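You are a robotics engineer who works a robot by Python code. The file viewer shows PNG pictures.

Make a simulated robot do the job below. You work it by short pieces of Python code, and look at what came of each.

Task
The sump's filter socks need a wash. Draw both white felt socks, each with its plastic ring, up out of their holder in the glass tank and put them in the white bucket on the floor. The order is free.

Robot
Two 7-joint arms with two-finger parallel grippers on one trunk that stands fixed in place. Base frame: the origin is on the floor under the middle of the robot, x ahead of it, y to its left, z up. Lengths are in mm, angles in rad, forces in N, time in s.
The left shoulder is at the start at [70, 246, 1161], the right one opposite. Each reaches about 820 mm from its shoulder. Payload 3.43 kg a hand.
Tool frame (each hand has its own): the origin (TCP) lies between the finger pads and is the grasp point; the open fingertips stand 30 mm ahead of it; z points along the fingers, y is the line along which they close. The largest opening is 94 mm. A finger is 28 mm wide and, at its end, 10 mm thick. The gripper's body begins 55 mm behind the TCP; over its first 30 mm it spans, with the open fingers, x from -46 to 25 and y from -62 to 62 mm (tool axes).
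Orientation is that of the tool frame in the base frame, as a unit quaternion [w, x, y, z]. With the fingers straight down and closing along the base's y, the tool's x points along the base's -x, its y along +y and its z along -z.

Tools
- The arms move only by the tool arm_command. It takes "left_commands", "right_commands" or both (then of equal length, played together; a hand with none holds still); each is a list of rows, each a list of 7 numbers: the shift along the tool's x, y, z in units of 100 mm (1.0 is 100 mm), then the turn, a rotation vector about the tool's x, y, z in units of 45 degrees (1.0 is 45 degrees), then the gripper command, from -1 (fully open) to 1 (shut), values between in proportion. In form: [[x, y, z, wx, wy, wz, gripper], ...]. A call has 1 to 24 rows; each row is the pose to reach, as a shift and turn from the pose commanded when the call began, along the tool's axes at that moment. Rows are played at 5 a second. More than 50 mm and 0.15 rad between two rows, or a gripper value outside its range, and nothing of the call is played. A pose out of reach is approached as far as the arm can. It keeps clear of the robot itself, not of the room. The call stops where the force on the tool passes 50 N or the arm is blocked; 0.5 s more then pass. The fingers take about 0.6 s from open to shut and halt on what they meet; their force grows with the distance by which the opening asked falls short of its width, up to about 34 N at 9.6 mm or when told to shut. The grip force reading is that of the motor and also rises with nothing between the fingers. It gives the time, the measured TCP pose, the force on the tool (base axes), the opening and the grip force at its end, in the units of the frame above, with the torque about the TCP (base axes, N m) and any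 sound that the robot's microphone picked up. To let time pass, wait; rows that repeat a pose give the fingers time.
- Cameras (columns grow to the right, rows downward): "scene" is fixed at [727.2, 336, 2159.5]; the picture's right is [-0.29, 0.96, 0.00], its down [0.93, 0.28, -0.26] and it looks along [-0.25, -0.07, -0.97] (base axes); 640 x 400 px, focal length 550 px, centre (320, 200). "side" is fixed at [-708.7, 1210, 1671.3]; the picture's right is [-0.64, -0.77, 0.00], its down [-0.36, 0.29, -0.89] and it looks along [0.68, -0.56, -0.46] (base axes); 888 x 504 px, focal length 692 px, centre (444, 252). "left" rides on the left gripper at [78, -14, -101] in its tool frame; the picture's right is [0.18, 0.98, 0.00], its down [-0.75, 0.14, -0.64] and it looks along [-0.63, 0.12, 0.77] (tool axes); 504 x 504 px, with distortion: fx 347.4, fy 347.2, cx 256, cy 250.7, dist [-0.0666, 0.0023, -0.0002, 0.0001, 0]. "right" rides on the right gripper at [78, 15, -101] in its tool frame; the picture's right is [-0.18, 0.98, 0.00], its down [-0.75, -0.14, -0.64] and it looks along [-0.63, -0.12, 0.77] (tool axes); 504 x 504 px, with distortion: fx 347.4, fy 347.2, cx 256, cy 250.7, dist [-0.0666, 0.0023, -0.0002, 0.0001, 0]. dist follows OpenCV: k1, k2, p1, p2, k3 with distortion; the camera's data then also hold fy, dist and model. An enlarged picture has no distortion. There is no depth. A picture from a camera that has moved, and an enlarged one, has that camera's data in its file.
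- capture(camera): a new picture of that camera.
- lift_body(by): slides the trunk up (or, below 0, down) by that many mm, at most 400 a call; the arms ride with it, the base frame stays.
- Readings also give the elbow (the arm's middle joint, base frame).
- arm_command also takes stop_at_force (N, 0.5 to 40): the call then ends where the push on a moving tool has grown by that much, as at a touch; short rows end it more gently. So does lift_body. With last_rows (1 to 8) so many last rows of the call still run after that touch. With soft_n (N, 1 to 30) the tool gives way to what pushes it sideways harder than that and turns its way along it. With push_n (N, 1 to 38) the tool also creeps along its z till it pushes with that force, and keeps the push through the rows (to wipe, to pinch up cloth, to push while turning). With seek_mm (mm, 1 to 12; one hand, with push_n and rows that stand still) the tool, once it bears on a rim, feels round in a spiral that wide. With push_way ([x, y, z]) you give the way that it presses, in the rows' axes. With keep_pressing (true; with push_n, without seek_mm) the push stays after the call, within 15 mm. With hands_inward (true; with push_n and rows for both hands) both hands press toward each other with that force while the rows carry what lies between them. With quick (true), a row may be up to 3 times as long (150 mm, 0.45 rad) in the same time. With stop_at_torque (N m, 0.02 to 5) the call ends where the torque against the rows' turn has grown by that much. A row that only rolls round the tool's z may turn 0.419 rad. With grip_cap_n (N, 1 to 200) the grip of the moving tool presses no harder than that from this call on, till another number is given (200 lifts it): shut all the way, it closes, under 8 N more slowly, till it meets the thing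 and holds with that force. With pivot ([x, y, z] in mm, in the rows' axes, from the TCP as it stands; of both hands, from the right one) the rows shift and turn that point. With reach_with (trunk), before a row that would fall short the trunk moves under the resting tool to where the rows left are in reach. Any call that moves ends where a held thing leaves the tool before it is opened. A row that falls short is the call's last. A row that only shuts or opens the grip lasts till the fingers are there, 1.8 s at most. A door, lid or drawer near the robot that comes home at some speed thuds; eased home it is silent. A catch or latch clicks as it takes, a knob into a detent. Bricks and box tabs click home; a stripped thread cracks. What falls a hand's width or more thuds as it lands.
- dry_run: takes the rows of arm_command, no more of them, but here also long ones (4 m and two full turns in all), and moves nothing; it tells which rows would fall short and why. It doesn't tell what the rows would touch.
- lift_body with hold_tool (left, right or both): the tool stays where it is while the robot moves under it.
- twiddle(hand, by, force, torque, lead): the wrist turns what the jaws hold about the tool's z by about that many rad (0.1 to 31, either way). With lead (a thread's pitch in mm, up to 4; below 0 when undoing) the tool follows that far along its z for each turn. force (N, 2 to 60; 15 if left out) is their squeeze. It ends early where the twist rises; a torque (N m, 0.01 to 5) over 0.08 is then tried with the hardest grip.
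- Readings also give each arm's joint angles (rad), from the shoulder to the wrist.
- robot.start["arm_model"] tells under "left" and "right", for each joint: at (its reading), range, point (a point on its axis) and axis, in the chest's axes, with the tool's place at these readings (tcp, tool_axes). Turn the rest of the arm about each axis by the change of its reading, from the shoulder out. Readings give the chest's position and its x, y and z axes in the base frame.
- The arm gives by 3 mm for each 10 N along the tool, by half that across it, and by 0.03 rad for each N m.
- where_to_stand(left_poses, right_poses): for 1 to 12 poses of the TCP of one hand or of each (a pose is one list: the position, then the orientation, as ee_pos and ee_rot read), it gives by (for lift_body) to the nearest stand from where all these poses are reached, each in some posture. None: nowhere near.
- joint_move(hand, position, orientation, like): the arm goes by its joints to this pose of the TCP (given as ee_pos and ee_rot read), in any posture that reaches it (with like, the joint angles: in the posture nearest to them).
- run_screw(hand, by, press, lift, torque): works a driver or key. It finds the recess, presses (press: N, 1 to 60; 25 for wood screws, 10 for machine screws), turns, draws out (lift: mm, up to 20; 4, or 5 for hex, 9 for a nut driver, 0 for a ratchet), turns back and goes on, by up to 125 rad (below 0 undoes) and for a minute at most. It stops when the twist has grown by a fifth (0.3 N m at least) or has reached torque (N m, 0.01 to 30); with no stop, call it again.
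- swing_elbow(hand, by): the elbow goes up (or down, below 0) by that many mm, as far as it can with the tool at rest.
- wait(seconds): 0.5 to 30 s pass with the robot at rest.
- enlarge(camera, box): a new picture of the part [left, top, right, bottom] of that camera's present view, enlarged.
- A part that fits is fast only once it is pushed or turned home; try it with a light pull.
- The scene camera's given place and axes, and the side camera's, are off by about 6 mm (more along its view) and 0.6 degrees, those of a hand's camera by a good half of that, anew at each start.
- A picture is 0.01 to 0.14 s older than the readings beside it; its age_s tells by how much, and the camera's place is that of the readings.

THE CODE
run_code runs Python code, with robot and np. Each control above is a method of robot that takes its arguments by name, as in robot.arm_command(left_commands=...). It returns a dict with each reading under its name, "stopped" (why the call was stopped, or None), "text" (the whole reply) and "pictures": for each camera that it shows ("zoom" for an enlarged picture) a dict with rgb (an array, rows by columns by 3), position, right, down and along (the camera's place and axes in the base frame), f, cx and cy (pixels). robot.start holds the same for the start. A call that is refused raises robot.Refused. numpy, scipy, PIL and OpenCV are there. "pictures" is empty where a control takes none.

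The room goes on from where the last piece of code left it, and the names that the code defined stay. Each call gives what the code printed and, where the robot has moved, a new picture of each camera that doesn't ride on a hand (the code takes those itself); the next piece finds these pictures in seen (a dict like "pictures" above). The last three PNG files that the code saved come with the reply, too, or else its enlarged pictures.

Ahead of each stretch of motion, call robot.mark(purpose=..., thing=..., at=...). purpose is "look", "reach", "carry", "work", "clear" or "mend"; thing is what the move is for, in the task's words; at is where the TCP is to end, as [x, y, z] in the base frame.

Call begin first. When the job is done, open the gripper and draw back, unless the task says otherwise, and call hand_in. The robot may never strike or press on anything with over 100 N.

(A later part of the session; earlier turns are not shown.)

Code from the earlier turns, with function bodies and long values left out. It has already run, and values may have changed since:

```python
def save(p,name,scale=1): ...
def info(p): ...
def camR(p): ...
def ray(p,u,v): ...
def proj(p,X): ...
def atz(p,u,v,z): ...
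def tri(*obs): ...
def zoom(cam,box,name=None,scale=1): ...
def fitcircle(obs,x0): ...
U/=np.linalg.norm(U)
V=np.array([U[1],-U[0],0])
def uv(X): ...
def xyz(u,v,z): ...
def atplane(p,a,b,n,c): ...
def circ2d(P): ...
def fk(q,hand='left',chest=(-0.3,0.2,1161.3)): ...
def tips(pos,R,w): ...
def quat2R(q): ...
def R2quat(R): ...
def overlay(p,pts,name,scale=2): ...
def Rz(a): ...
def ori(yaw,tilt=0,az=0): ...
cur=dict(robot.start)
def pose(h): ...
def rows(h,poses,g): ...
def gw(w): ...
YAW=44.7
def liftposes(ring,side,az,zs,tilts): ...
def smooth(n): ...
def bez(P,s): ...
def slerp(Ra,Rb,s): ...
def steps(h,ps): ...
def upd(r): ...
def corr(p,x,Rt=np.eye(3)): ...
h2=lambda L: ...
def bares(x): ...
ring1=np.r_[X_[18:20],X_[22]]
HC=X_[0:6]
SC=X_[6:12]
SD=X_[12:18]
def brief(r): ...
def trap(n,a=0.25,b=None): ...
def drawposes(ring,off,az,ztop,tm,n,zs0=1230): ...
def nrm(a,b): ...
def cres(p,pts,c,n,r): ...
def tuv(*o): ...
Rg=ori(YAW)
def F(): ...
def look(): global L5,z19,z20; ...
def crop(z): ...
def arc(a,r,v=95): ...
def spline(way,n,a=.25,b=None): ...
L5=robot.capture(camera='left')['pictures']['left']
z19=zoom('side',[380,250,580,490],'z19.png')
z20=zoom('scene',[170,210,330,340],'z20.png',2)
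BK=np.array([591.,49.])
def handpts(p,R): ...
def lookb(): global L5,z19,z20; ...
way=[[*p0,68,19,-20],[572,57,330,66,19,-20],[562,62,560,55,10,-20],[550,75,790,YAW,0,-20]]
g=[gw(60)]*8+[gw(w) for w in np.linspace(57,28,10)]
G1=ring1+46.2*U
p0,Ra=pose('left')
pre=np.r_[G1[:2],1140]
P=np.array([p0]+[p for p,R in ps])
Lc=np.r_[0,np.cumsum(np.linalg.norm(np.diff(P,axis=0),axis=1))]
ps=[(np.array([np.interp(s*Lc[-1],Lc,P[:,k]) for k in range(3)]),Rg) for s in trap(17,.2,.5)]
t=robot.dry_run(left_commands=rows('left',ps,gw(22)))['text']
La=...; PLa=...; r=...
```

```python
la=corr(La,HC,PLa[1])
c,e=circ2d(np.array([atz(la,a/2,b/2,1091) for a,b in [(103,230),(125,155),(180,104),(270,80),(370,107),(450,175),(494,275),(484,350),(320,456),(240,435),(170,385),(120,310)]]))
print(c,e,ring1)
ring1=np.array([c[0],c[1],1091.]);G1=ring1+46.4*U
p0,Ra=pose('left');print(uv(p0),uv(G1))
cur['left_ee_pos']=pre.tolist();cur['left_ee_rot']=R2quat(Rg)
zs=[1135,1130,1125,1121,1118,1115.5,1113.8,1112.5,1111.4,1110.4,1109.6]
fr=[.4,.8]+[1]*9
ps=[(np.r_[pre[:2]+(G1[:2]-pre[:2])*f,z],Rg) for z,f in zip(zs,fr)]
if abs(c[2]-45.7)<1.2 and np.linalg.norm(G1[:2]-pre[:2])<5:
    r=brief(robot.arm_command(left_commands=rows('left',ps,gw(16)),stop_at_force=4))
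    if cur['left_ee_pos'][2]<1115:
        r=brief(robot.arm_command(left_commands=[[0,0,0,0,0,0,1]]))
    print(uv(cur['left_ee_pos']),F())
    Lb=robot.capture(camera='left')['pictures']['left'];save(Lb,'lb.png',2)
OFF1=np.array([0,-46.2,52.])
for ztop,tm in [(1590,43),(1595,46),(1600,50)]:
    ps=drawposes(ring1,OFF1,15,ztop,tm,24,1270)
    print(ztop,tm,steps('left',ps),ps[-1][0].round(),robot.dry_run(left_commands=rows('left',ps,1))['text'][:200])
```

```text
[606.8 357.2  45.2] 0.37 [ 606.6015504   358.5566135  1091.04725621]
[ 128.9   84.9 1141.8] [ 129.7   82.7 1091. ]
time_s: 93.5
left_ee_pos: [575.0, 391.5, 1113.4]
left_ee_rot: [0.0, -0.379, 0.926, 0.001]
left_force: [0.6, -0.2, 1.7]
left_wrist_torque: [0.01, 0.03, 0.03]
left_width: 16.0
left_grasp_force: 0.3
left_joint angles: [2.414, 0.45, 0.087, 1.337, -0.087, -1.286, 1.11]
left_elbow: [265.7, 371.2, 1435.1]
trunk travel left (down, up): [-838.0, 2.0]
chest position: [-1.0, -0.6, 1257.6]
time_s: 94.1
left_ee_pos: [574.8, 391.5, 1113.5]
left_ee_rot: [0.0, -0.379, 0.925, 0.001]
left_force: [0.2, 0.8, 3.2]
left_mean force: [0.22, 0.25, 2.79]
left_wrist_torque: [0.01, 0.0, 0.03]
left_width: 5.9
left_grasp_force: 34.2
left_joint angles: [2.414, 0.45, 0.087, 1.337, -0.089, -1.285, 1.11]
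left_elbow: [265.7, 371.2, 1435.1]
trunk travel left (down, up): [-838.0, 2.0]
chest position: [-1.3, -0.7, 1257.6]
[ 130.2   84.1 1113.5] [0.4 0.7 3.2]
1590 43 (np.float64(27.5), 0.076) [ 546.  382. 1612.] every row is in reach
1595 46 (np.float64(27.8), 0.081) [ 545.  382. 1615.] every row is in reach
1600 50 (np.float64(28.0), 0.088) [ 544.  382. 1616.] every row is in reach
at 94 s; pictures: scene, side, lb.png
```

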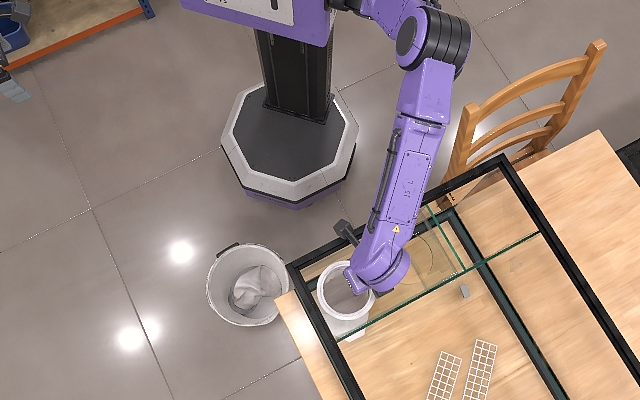

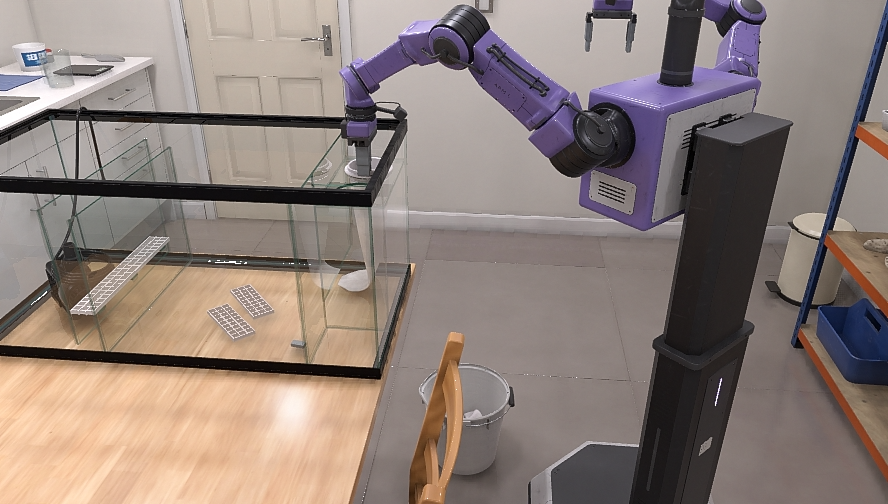

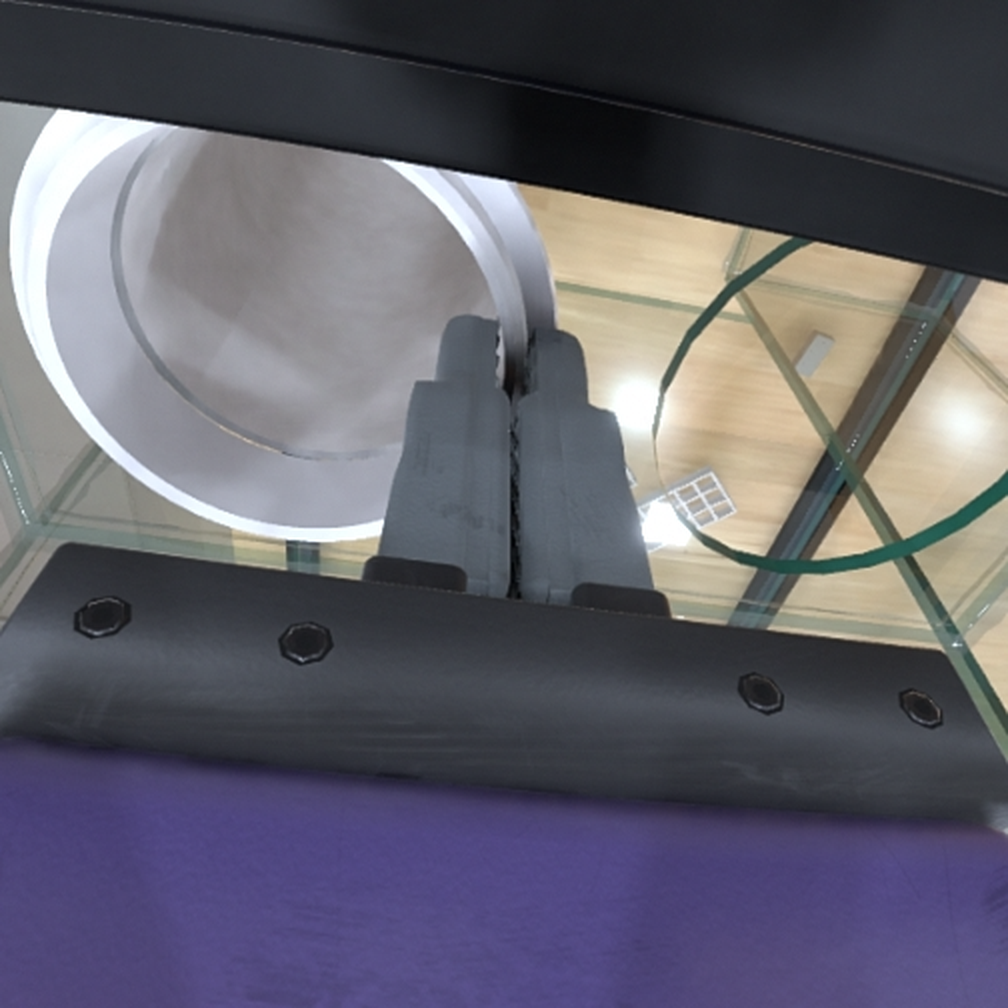

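```python
robot.mark(purpose='work',thing='second filter sock, drawn up out of its holder',at=[545.,382.,1615.])
p0,_=pose('left')
ps=[(np.r_[G1[:2],p0[2]+(1225-p0[2])*s],Rg) for s in trap(12,.4,.15)]
cur['left_ee_pos']=[G1[0],G1[1],1110.5];cur['left_ee_rot']=R2quat(Rg)
r=brief(robot.arm_command(left_commands=rows('left',ps,1)));print(uv(cur['left_ee_pos']),F())
if not r['stopped'] and F()[2]>-3:
    p0,_=pose('left')
    ps=[(np.r_[G1[:2],z],Rg) for z in np.linspace(p0[2],1385,17)[1:]]
    t=robot.dry_run(left_commands=rows('left',ps,1))['text'];print(t)
    if t.startswith('every'):
        r=brief(robot.arm_command(left_commands=rows('left',ps,1),stop_at_force=3.5));print(uv(cur['left_ee_pos']),F())
L5=robot.capture(camera='left')['pictures']['left'];save(L5,'l5.png',2)
z19=zoom('side',[280,30,440,300],'z19.png')
z20=zoom('scene',[290,220,450,350],'z20.png',2)
```

```text
time_s: 96.9
left_ee_pos: [574.4, 390.9, 1224.8]
left_ee_rot: [0.0, -0.379, 0.925, 0.001]
left_force: [-0.7, -0.5, 0.0]
left_wrist_torque: [0.01, 0.06, -0.02]
left_width: 5.9
left_grasp_force: 33.9
left_joint angles: [2.545, 0.415, 0.105, 1.204, 0.068, -1.614, 1.203]
left_elbow: [244.6, 359.5, 1463.4]
trunk travel left (down, up): [-838.0, 2.0]
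chest position: [-0.7, -0.5, 1257.7]
[ 130.    83.4 1224.8] [ 0.1 -0.8  0. ]
every row is in reach
time_s: 104.2
left_ee_pos: [575.1, 390.5, 1385.9]
left_ee_rot: [-0.001, -0.379, 0.925, 0.001]
left_force: [-0.3, 0.7, -0.6]
left_wrist_torque: [0.04, 0.02, -0.01]
left_width: 5.9
left_grasp_force: 33.8
left_joint angles: [2.457, 0.309, 0.18, 0.599, 0.515, -2.363, 1.497]
left_elbow: [270.8, 329.8, 1456.3]
trunk travel left (down, up): [-838.0, 2.0]
chest position: [1.1, -0.4, 1257.9]
[ 129.3   83.6 1385.9] [ 0.7  0.3 -0.6]
at 104 s; pictures: scene, side, l5.png, z19.png, z20.png
```

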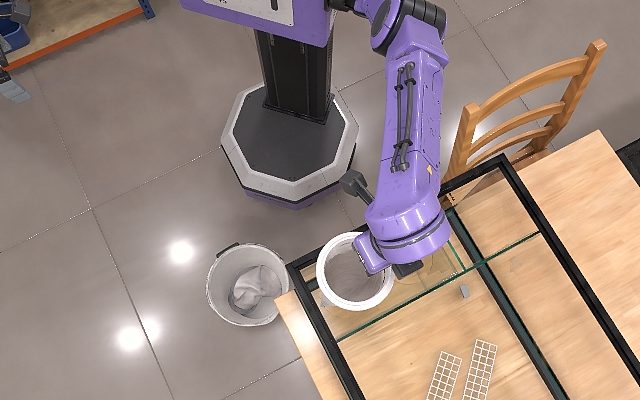

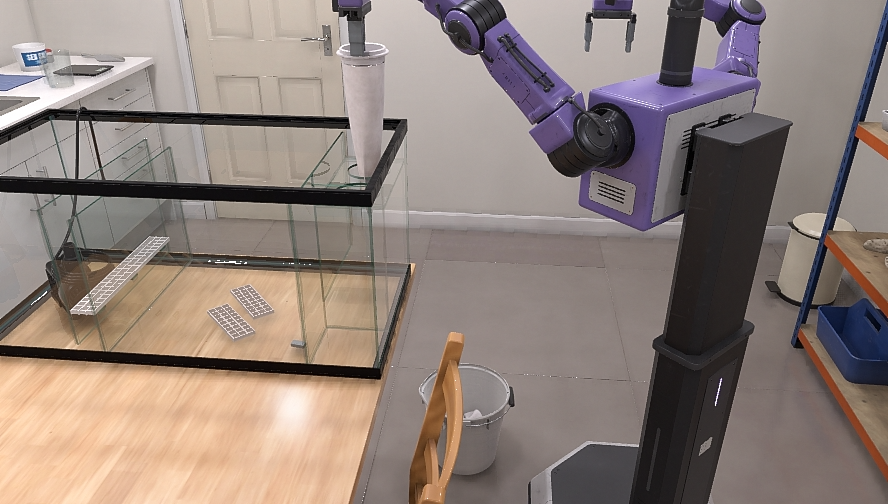

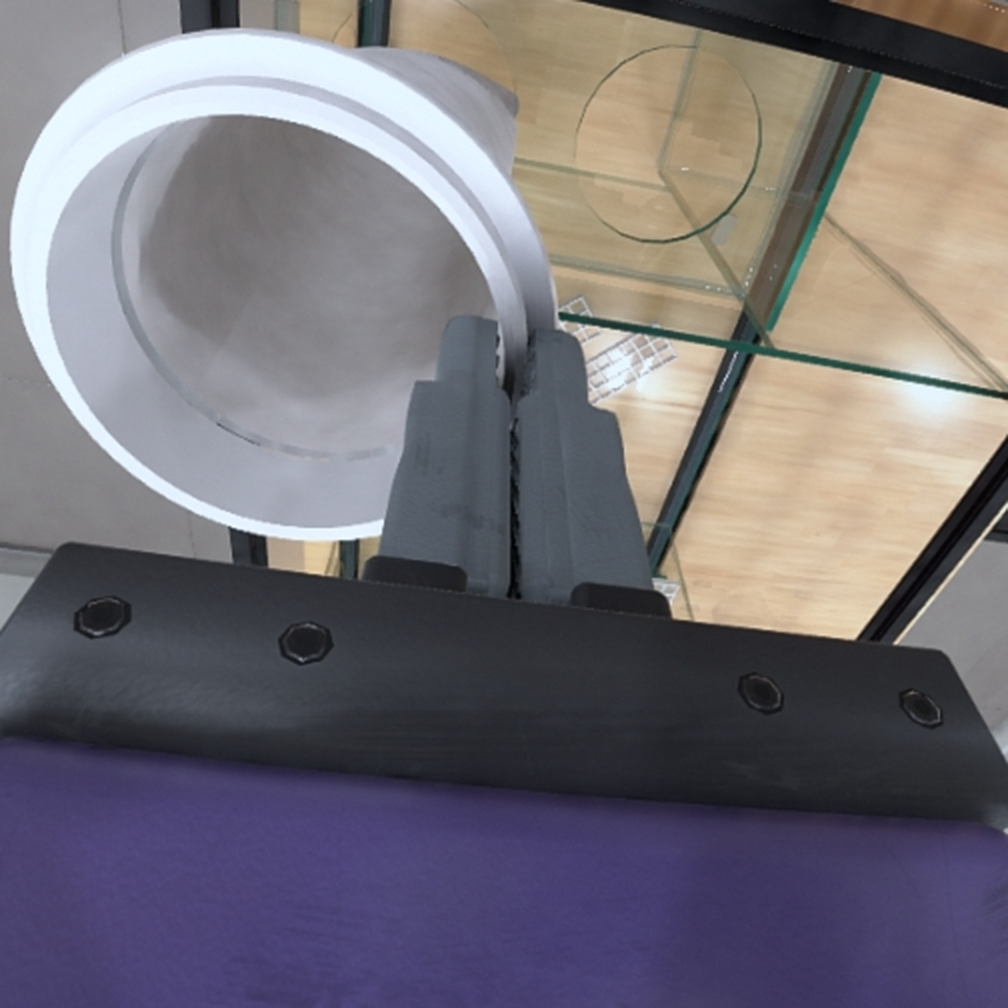

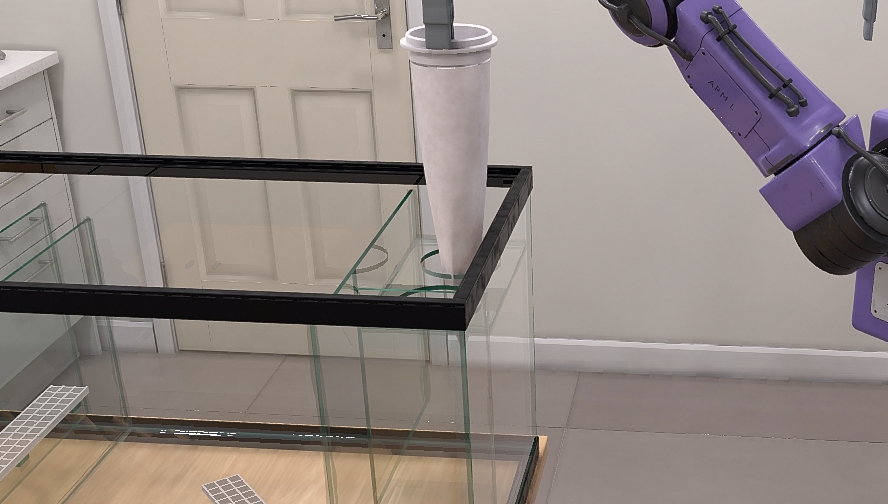

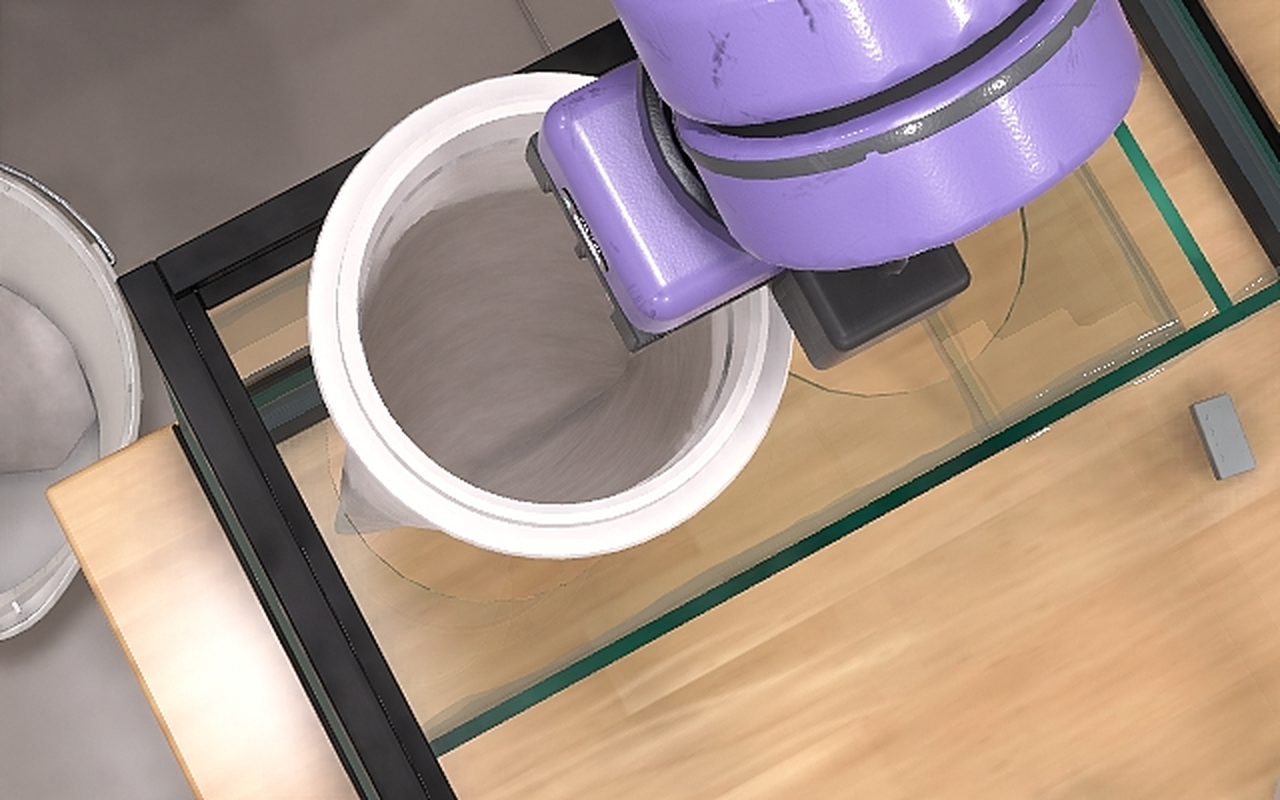

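```python
AZ=22;D=np.array([np.cos(np.radians(AZ)),np.sin(np.radians(AZ)),0]);HOLE=np.r_[ring1[:2],1075]
def slant(L,th):
    R=ori(YAW,th,AZ);P=HOLE+L*(-np.sin(np.radians(th))*D+np.array([0,0,np.cos(np.radians(th))]));return (P-R@OFF1,R)
p0,Ra=pose('left');L0_=(p0+Ra@OFF1)[2]-1075
ps=[slant(L0_+(410-L0_)*s,14*s) for s in np.arange(1,19)/18]
print(steps('left',ps),ps[-1][0].round())
t=robot.dry_run(left_commands=rows('left',ps,1))['text'];print(t)
Pe=ps[-1][0]+ps[-1][1]@OFF1
for th,dz,back in [(22,100,30),(25,115,40),(28,120,40),(32,120,40)]:
    ex=[(Pe+s*(np.array([0,0,dz])-back*D)-ori(YAW,14+(th-14)*s,AZ)@OFF1,ori(YAW,14+(th-14)*s,AZ)) for s in (.25,.5,.75,1)]
    print(th,dz,back,Pe[2]+dz,robot.dry_run(left_commands=rows('left',ps+ex,1))['text'][:160])
if t.startswith('every'):
    r=brief(robot.arm_command(left_commands=rows('left',ps,1),stop_at_force=3.5));print(uv(cur['left_ee_pos']),F())
L5=robot.capture(camera='left')['pictures']['left'];save(L5,'l5.png',2)
z19=zoom('side',[280,0,480,240],'z19.png')
z20=zoom('scene',[270,160,450,350],'z20.png',2)
```

```text
(np.float64(10.3), 0.016) [ 471.  348. 1519.]
every row is in reach
22 100 30 1572.8212477731586 every row is in reach
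25 115 40 1587.8212477731586 every row is in reach
28 120 40 1592.8212477731586 every row is in reach
32 120 40 1592.8212477731586 every row is in reach
time_s: 111.8
left_ee_pos: [471.3, 348.9, 1519.7]
left_ee_rot: [0.121, -0.378, 0.918, -0.003]
left_force: [0.0, -1.1, -0.2]
left_wrist_torque: [0.01, 0.0, -0.08]
left_width: 5.9
left_grasp_force: 34.2
left_joint angles: [2.953, 0.41, 0.426, 0.995, 0.246, -2.36, 1.731]
left_elbow: [148.9, 351.4, 1520.3]
trunk travel left (down, up): [-838.0, 2.0]
chest position: [-0.2, -0.5, 1258.6]
[ 172.6  -19.5 1519.7] [-0.8 -0.8 -0.2]
at 112 s; pictures: scene, side, l5.png, z19.png, z20.png
```

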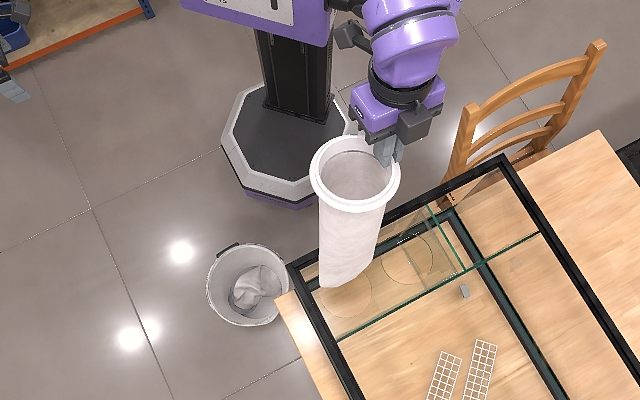

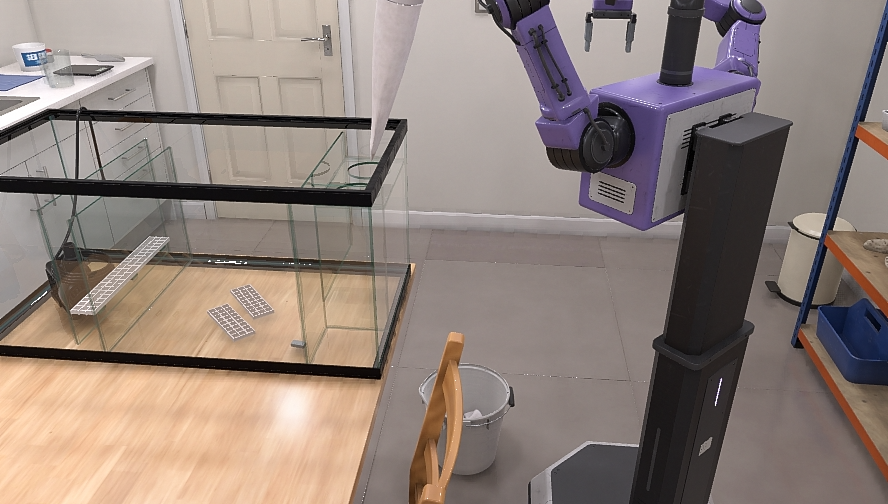

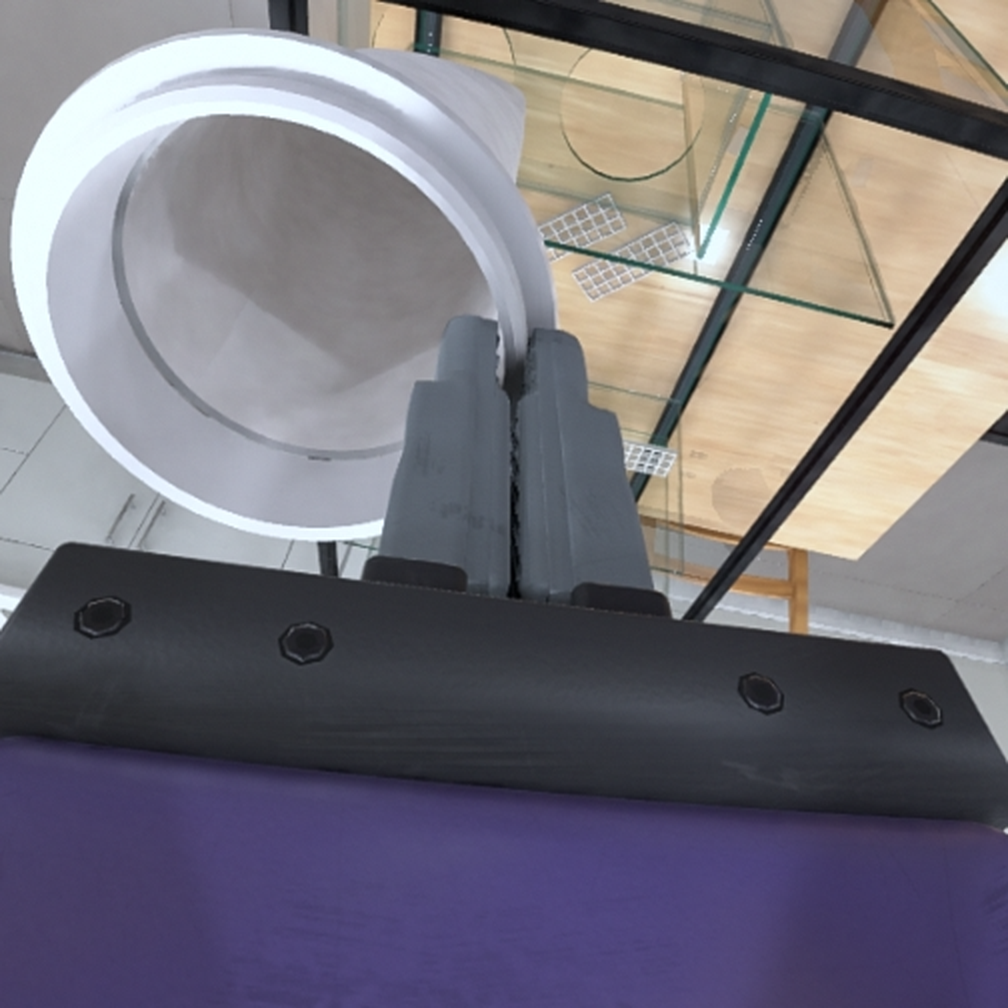

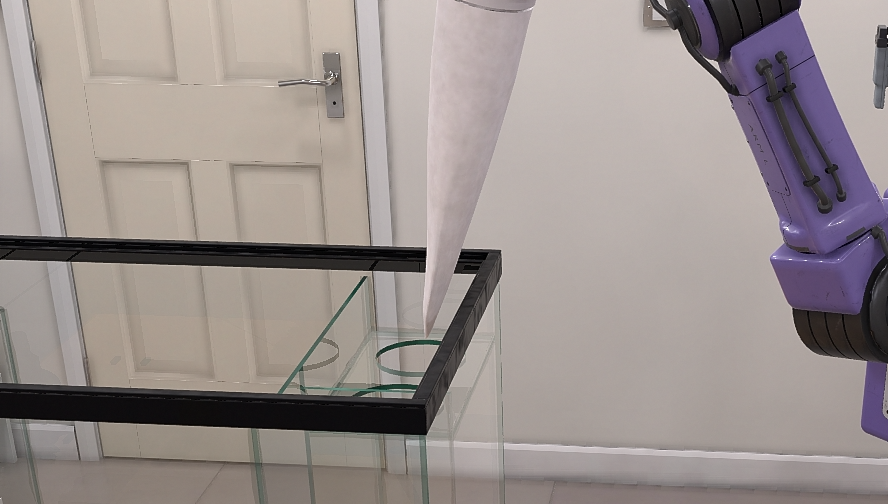

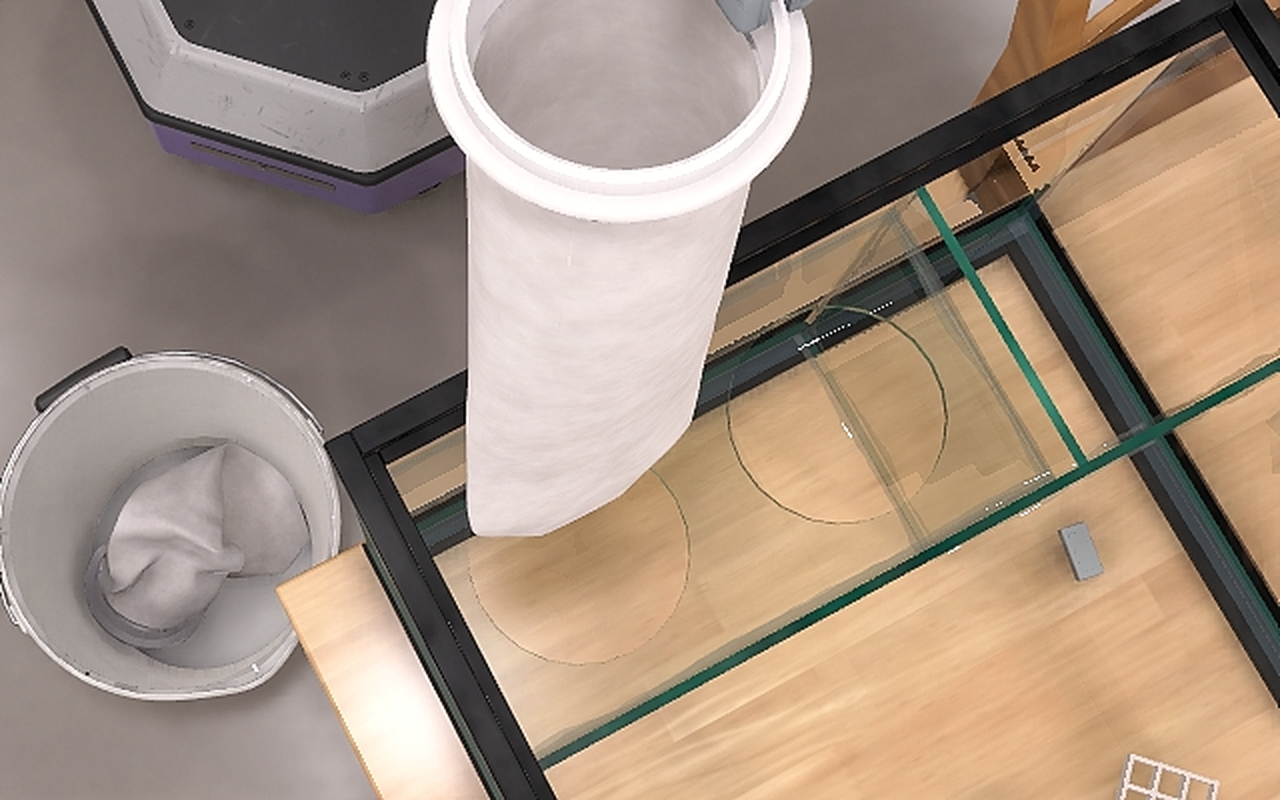

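```python
print('tip now',tuv((corr(z20,SC),615/2,497/2),(corr(z19,SD),427,337)))
p0,Ra=pose('left');Pe=p0+Ra@OFF1;print(uv(Pe))
E=np.r_[BK,0]+25*V
way=[[*Pe,YAW,14,AZ],[*(Pe+[0,0,70]-14*D),YAW,20,AZ],[*(Pe+[0,-8,116]-28*D),YAW,25,AZ-2],[468,235,1592,YAW,24,12],[480,140,1575,YAW,20,2],[540,75,1460,YAW,13,5],[E[0]-10,E[1],1310,YAW,8,30],[E[0],E[1],1180,YAW,6,42]]
pv=spline(way,24,.2,.22);ps=[(P-R@OFF1,R) for P,R in pv]
print(steps('left',ps))
def tipof(P,R,k=.8):
    d=R[:,2]*k+np.array([0,0,-1])*(1-k);return P+380*d/np.linalg.norm(d)
print([uv(tipof(P,R)).round().tolist() for P,R in pv])
t=robot.dry_run(left_commands=rows('left',ps,1))['text'];print(t)
```

```text
tip now (array([ 106.7,   71.3, 1109.1]), [0.3, 0.3])
[ 121.6   -8.5 1473.7]
(np.float64(38.1), 0.064)
[[93.0, 61.0, 1105.0], [92.0, 64.0, 1118.0], [90.0, 68.0, 1140.0], [87.0, 74.0, 1171.0], [80.0, 82.0, 1211.0], [63.0, 60.0, 1234.0], [38.0, 19.0, 1234.0], [6.0, -18.0, 1231.0], [-27.0, -54.0, 1223.0], [-55.0, -85.0, 1208.0], [-75.0, -101.0, 1181.0], [-92.0, -108.0, 1149.0], [-106.0, -111.0, 1115.0], [-116.0, -109.0, 1079.0], [-121.0, -103.0, 1043.0], [-125.0, -95.0, 1007.0], [-128.0, -89.0, 970.0], [-128.0, -86.0, 932.0], [-128.0, -86.0, 893.0], [-128.0, -87.0, 860.0], [-127.0, -87.0, 834.0], [-127.0, -88.0, 816.0], [-126.0, -88.0, 805.0], [-126.0, -88.0, 801.0]]
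every row is in reach
at 112 s; pictures: scene, side
```

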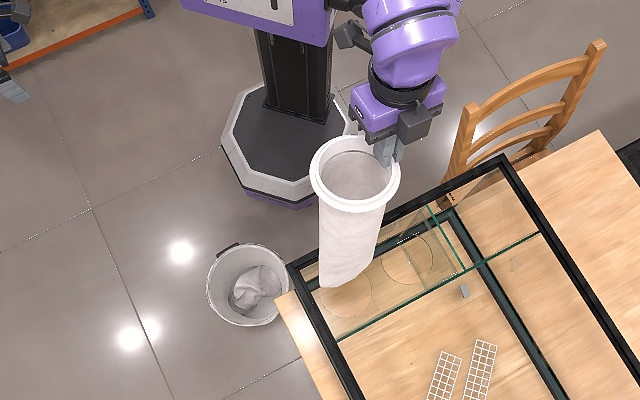

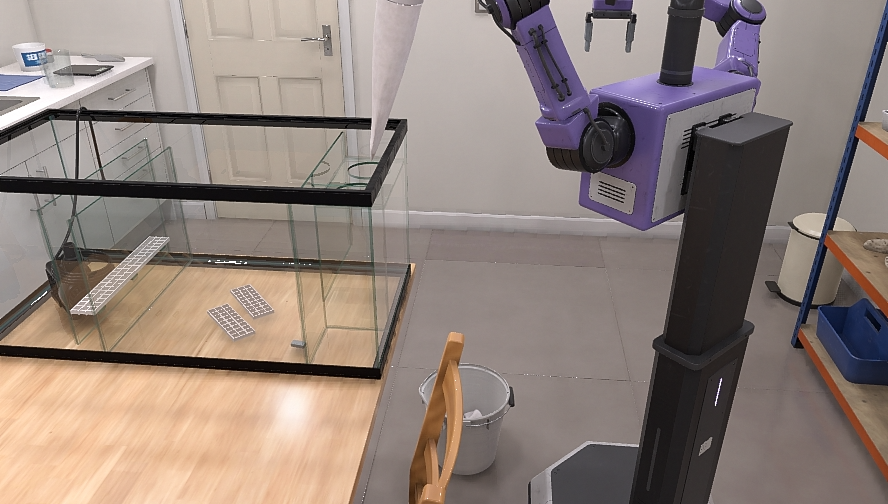

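```python
robot.mark(purpose='carry',thing='second filter sock, to the white bucket',at=[545.,65.,225.])
r=brief(robot.arm_command(left_commands=rows('left',ps,1)))
el=np.array(cur['left_elbow']);print(uv(el),np.hypot(el[0]-96,el[1]-519))
if not r['stopped'] and cur['left_width']>4 and uv(el)[1]<-190 and np.hypot(el[0]-96,el[1]-519)>230:
    r=brief(robot.lift_body(by=-400))
    if not r['stopped']: r=brief(robot.lift_body(by=-110))
L5=robot.capture(camera='left')['pictures']['left'];save(L5,'l5.png',2)
z19=zoom('side',[380,230,580,490],'z19.png')
z20=zoom('scene',[170,210,330,340],'z20.png',2)
```

```text
time_s: 117.4
left_ee_pos: [572.4, 96.8, 1229.9]
left_ee_rot: [0.053, -0.381, 0.923, 0.019]
left_force: [-0.2, 0.2, -0.5]
left_wrist_torque: [0.04, 0.03, -0.01]
left_width: 5.9
left_grasp_force: 33.9
left_joint angles: [2.459, 0.087, 0.628, 1.272, -0.098, -1.571, 1.854]
left_elbow: [270.9, 253.7, 1468.7]
trunk travel left (down, up): [-838.0, 2.0]
chest position: [-0.1, -0.8, 1258.1]
[ 245.8 -229.  1468.7] 317.764220767537
time_s: 123.1
left_ee_pos: [572.7, 97.0, 831.3]
left_ee_rot: [0.053, -0.381, 0.923, 0.018]
left_force: [-0.2, 0.4, -1.2]
left_wrist_torque: [0.04, 0.03, -0.01]
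left_width: 5.9
left_grasp_force: 33.9
left_joint angles: [2.457, 0.087, 0.632, 1.271, -0.099, -1.574, 1.857]
left_elbow: [270.4, 251.7, 1070.8]
trunk travel left (down, up): [-438.0, 402.0]
chest position: [-0.4, 1.0, 858.6]
time_s: 125.0
left_ee_pos: [572.3, 97.6, 721.2]
left_ee_rot: [0.053, -0.381, 0.923, 0.018]
left_force: [-0.3, -0.4, -0.3]
left_wrist_torque: [0.01, -0.01, 0.01]
left_width: 5.9
left_grasp_force: 33.9
left_joint angles: [2.459, 0.087, 0.63, 1.267, -0.096, -1.578, 1.855]
left_elbow: [269.9, 252.9, 955.0]
trunk travel left (down, up): [-328.0, 512.0]
chest position: [0.1, -1.0, 747.3]
at 125 s; pictures: scene, side, l5.png, z19.png, z20.png
```

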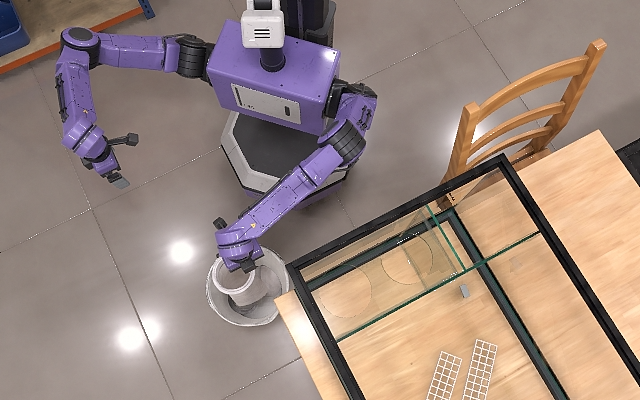

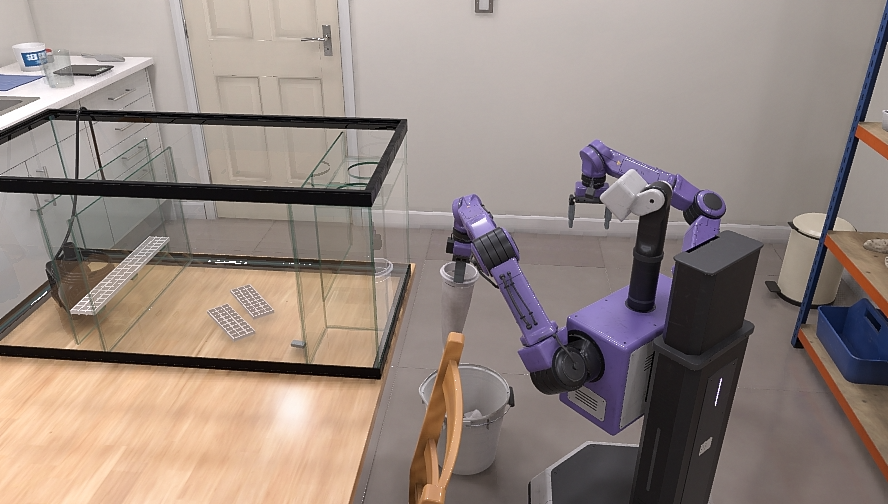

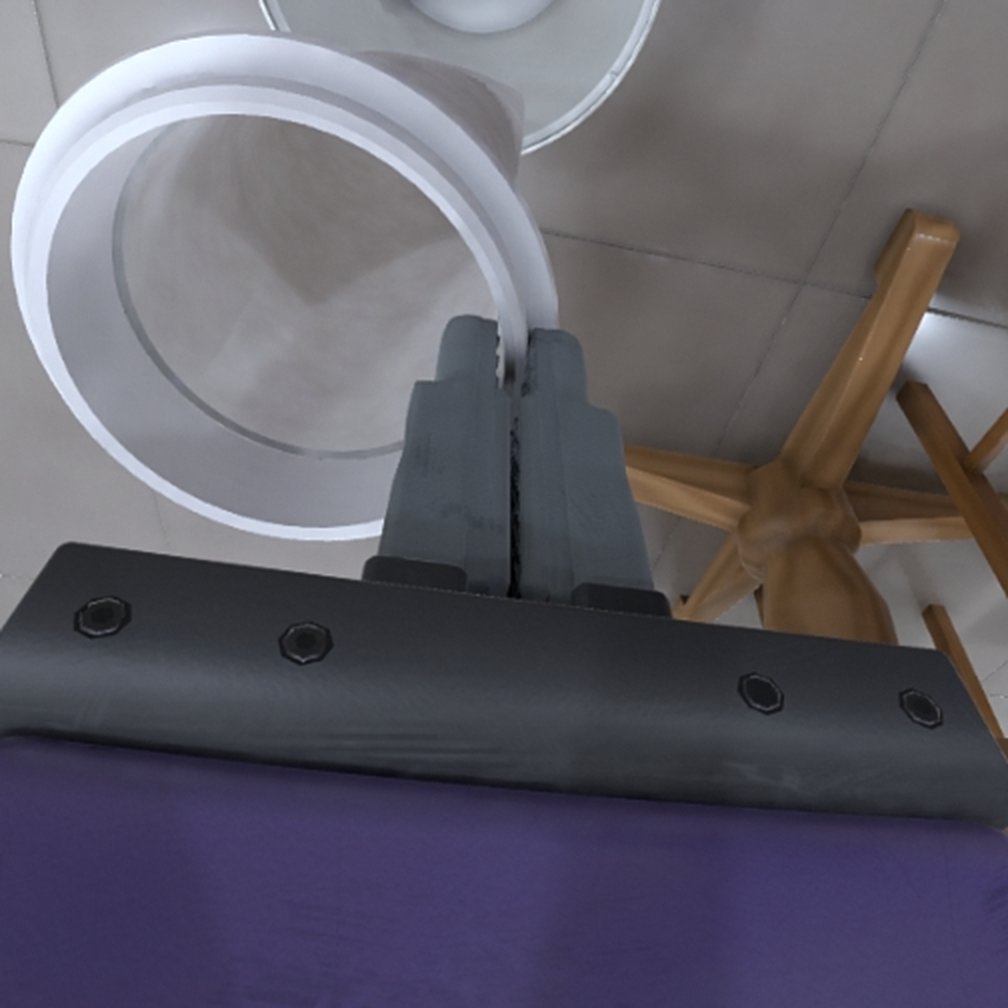

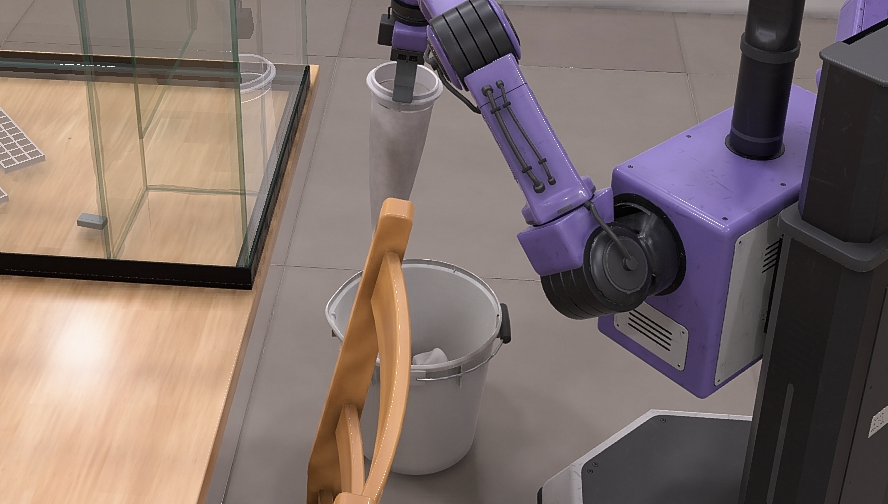

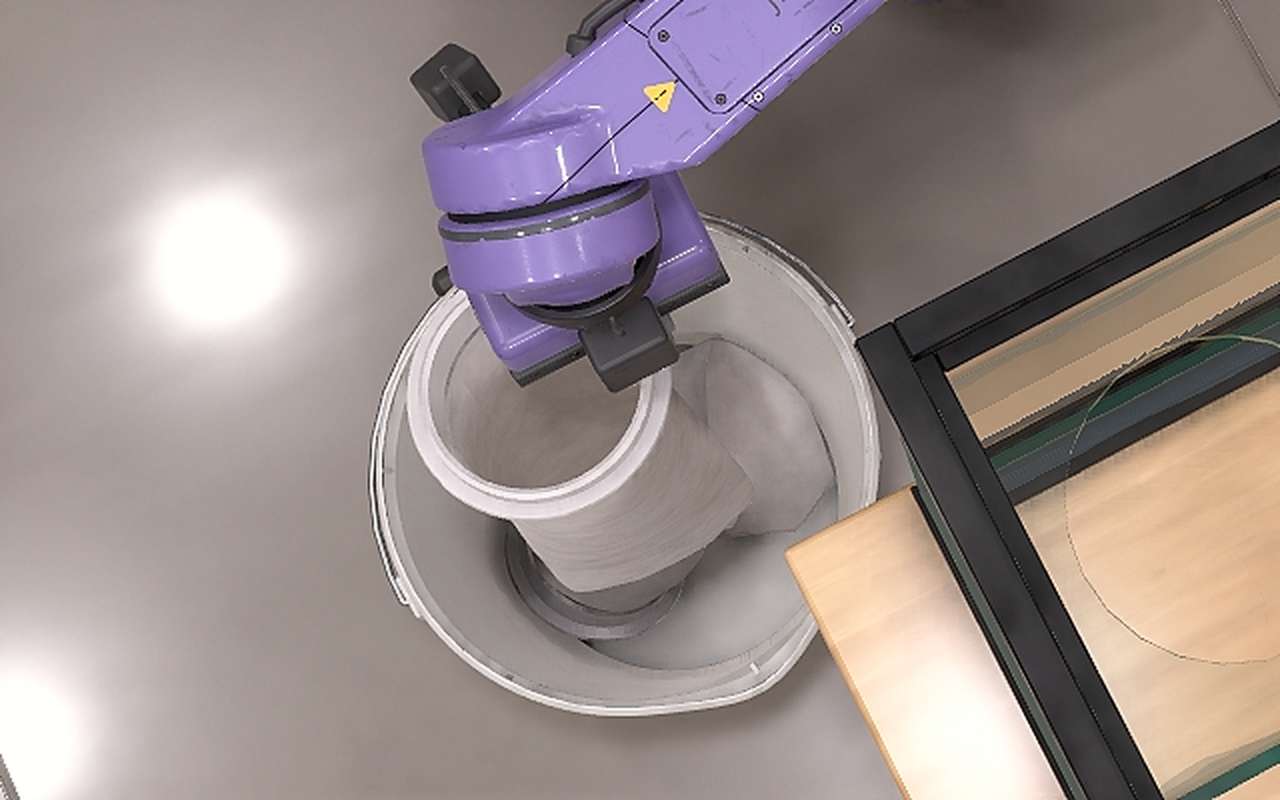

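```python
print(atz(corr(z20,SC),672/2,552/2,297))
p0,Ra=pose('left');Pe=p0+Ra@OFF1
Bc=np.r_[BK,0]
way=[[*Pe,YAW,6,42],[*(Bc+30*V+[0,0,520]),YAW,7,42],[*(Bc+26*V-3*U+[0,0,390]),YAW,7,40],[*(Bc+5*V-8*U+[0,0,275]),YAW,9,25]]
pv=spline(way,20,.2,.55);ps=[(P-R@OFF1,R) for P,R in pv];print(steps('left',ps))
Rf=ori(YAW,10,5);fin=(Bc-8*V-12*U+[0,0,160]-Rf@OFF1,Rf)
t=robot.dry_run(left_commands=rows('left',ps+[fin],1))['text'];print(t)
if t.startswith('every'):
    r=brief(robot.arm_command(left_commands=rows('left',ps,1)));print(uv(cur['left_elbow']))
lookb()
```

```text
[635.07114261  95.04632639 297.        ]
(np.float64(31.8), 0.009)
every row is in reach
time_s: 129.5
left_ee_pos: [560.8, 75.4, 321.8]
left_ee_rot: [0.076, -0.38, 0.922, 0.007]
left_force: [-0.2, -0.4, 0.4]
left_wrist_torque: [0.0, 0.02, 0.02]
left_width: 5.9
left_grasp_force: 34.2
left_joint angles: [1.735, -0.176, 0.335, 1.178, -0.609, -0.674, 1.838]
left_elbow: [353.8, 186.3, 764.2]
trunk travel left (down, up): [-328.0, 512.0]
chest position: [0.6, 0.4, 747.1]
[ 139.6 -217.4  764.2]
at 130 s; pictures: scene, side, l5.png, z19.png, z20.png
```

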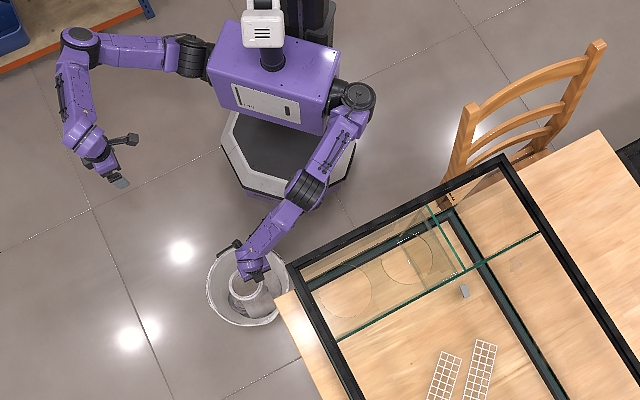

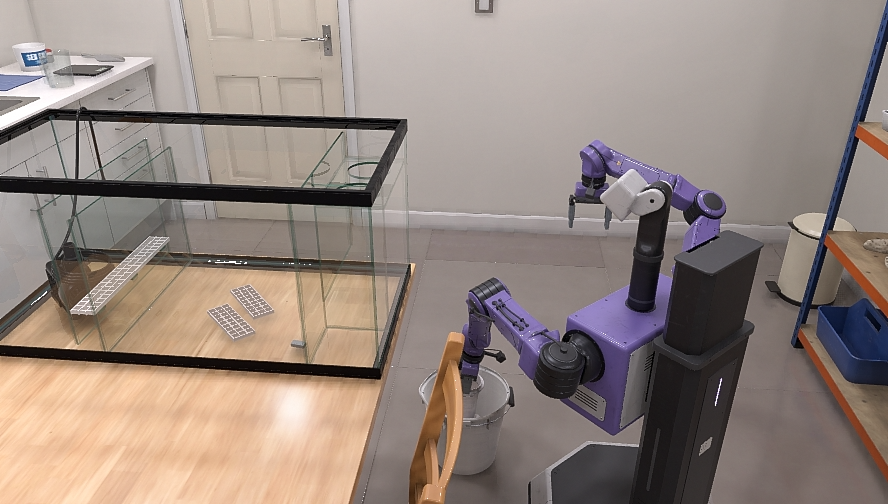

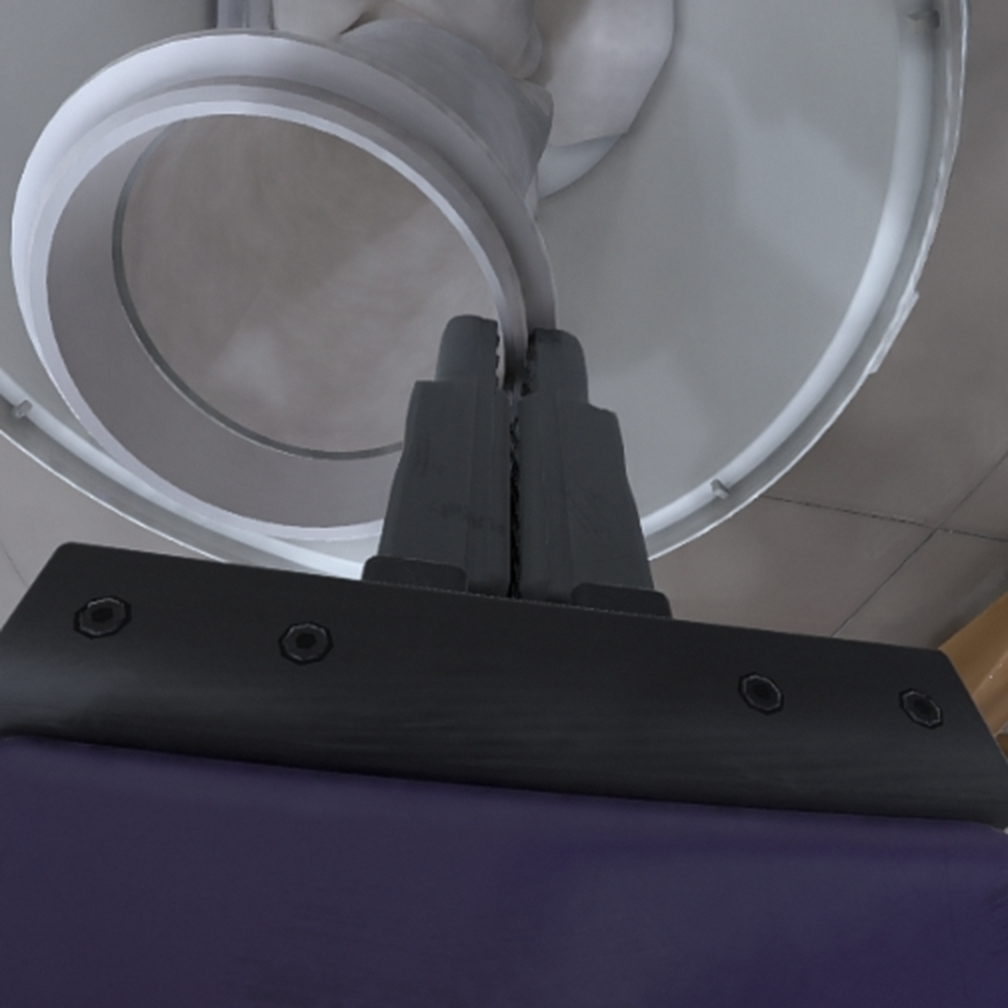

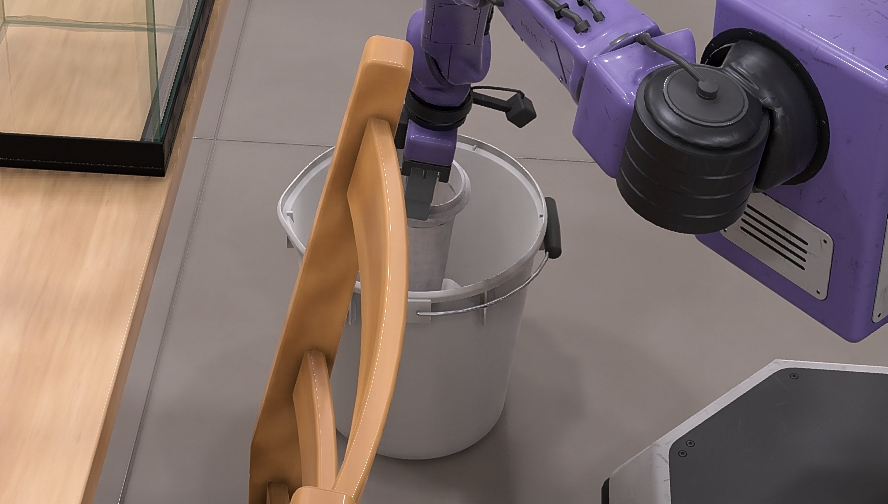

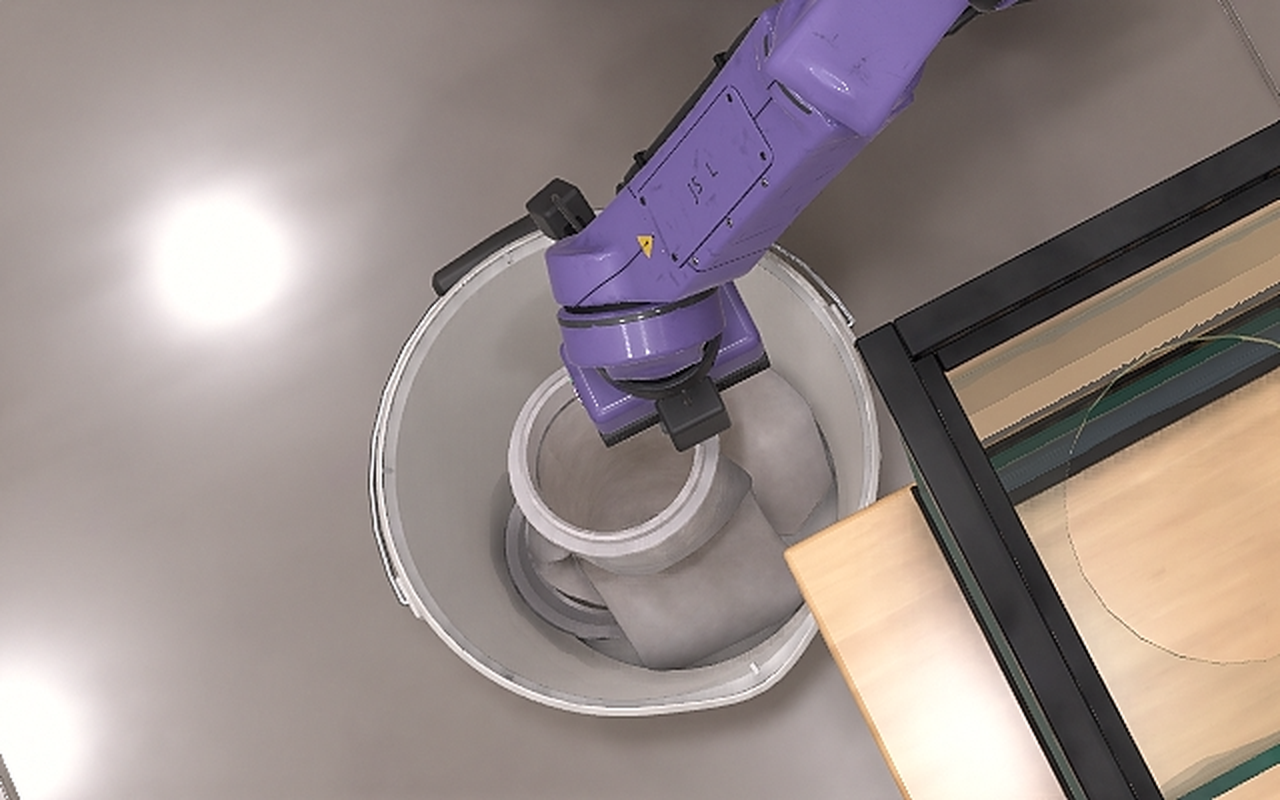

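```python
p0,Ra=pose('left')
Rf=ori(YAW,11,0);fin=(Bc+0*V-14*U+[0,0,160]-Rf@OFF1,Rf)
H=handpts(*fin);print(fin[0],np.c_[np.hypot(*(H[:,:2]-BK).T),H[:,2]].round().tolist())
ps=[(p0+(fin[0]-p0)*s,slerp(Ra,Rf,s)) for s in trap(11,.25,.4)]
t=robot.dry_run(left_commands=rows('left',ps,1))['text'];print(t)
if t.startswith('every'):
    r=brief(robot.arm_command(left_commands=rows('left',ps,1)))
lookb()
```

```text
[559.0180118   71.88015939 204.84392505] [[32.0, 273.0], [27.0, 302.0], [23.0, 331.0], [107.0, 258.0], [110.0, 287.0], [113.0, 316.0], [41.0, 263.0], [44.0, 292.0], [48.0, 322.0], [108.0, 248.0], [114.0, 277.0], [119.0, 307.0], [95.0, 290.0], [101.0, 327.0], [109.0, 284.0], [116.0, 322.0], [129.0, 285.0], [135.0, 322.0], [139.0, 280.0], [146.0, 317.0]]
every row is in reach
time_s: 132.1
left_ee_pos: [556.1, 71.1, 206.4]
left_ee_rot: [0.091, -0.38, 0.92, -0.04]
left_force: [-0.4, 0.1, 1.3]
left_wrist_torque: [0.0, 0.0, 0.01]
left_width: 5.9
left_grasp_force: 33.8
left_joint angles: [1.33, -0.195, 0.286, 0.792, -0.703, -0.534, 1.754]
left_elbow: [338.7, 182.1, 651.4]
trunk travel left (down, up): [-328.0, 512.0]
chest position: [0.8, -0.6, 747.0]
at 132 s; pictures: scene, side, l5.png, z19.png, z20.png
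```

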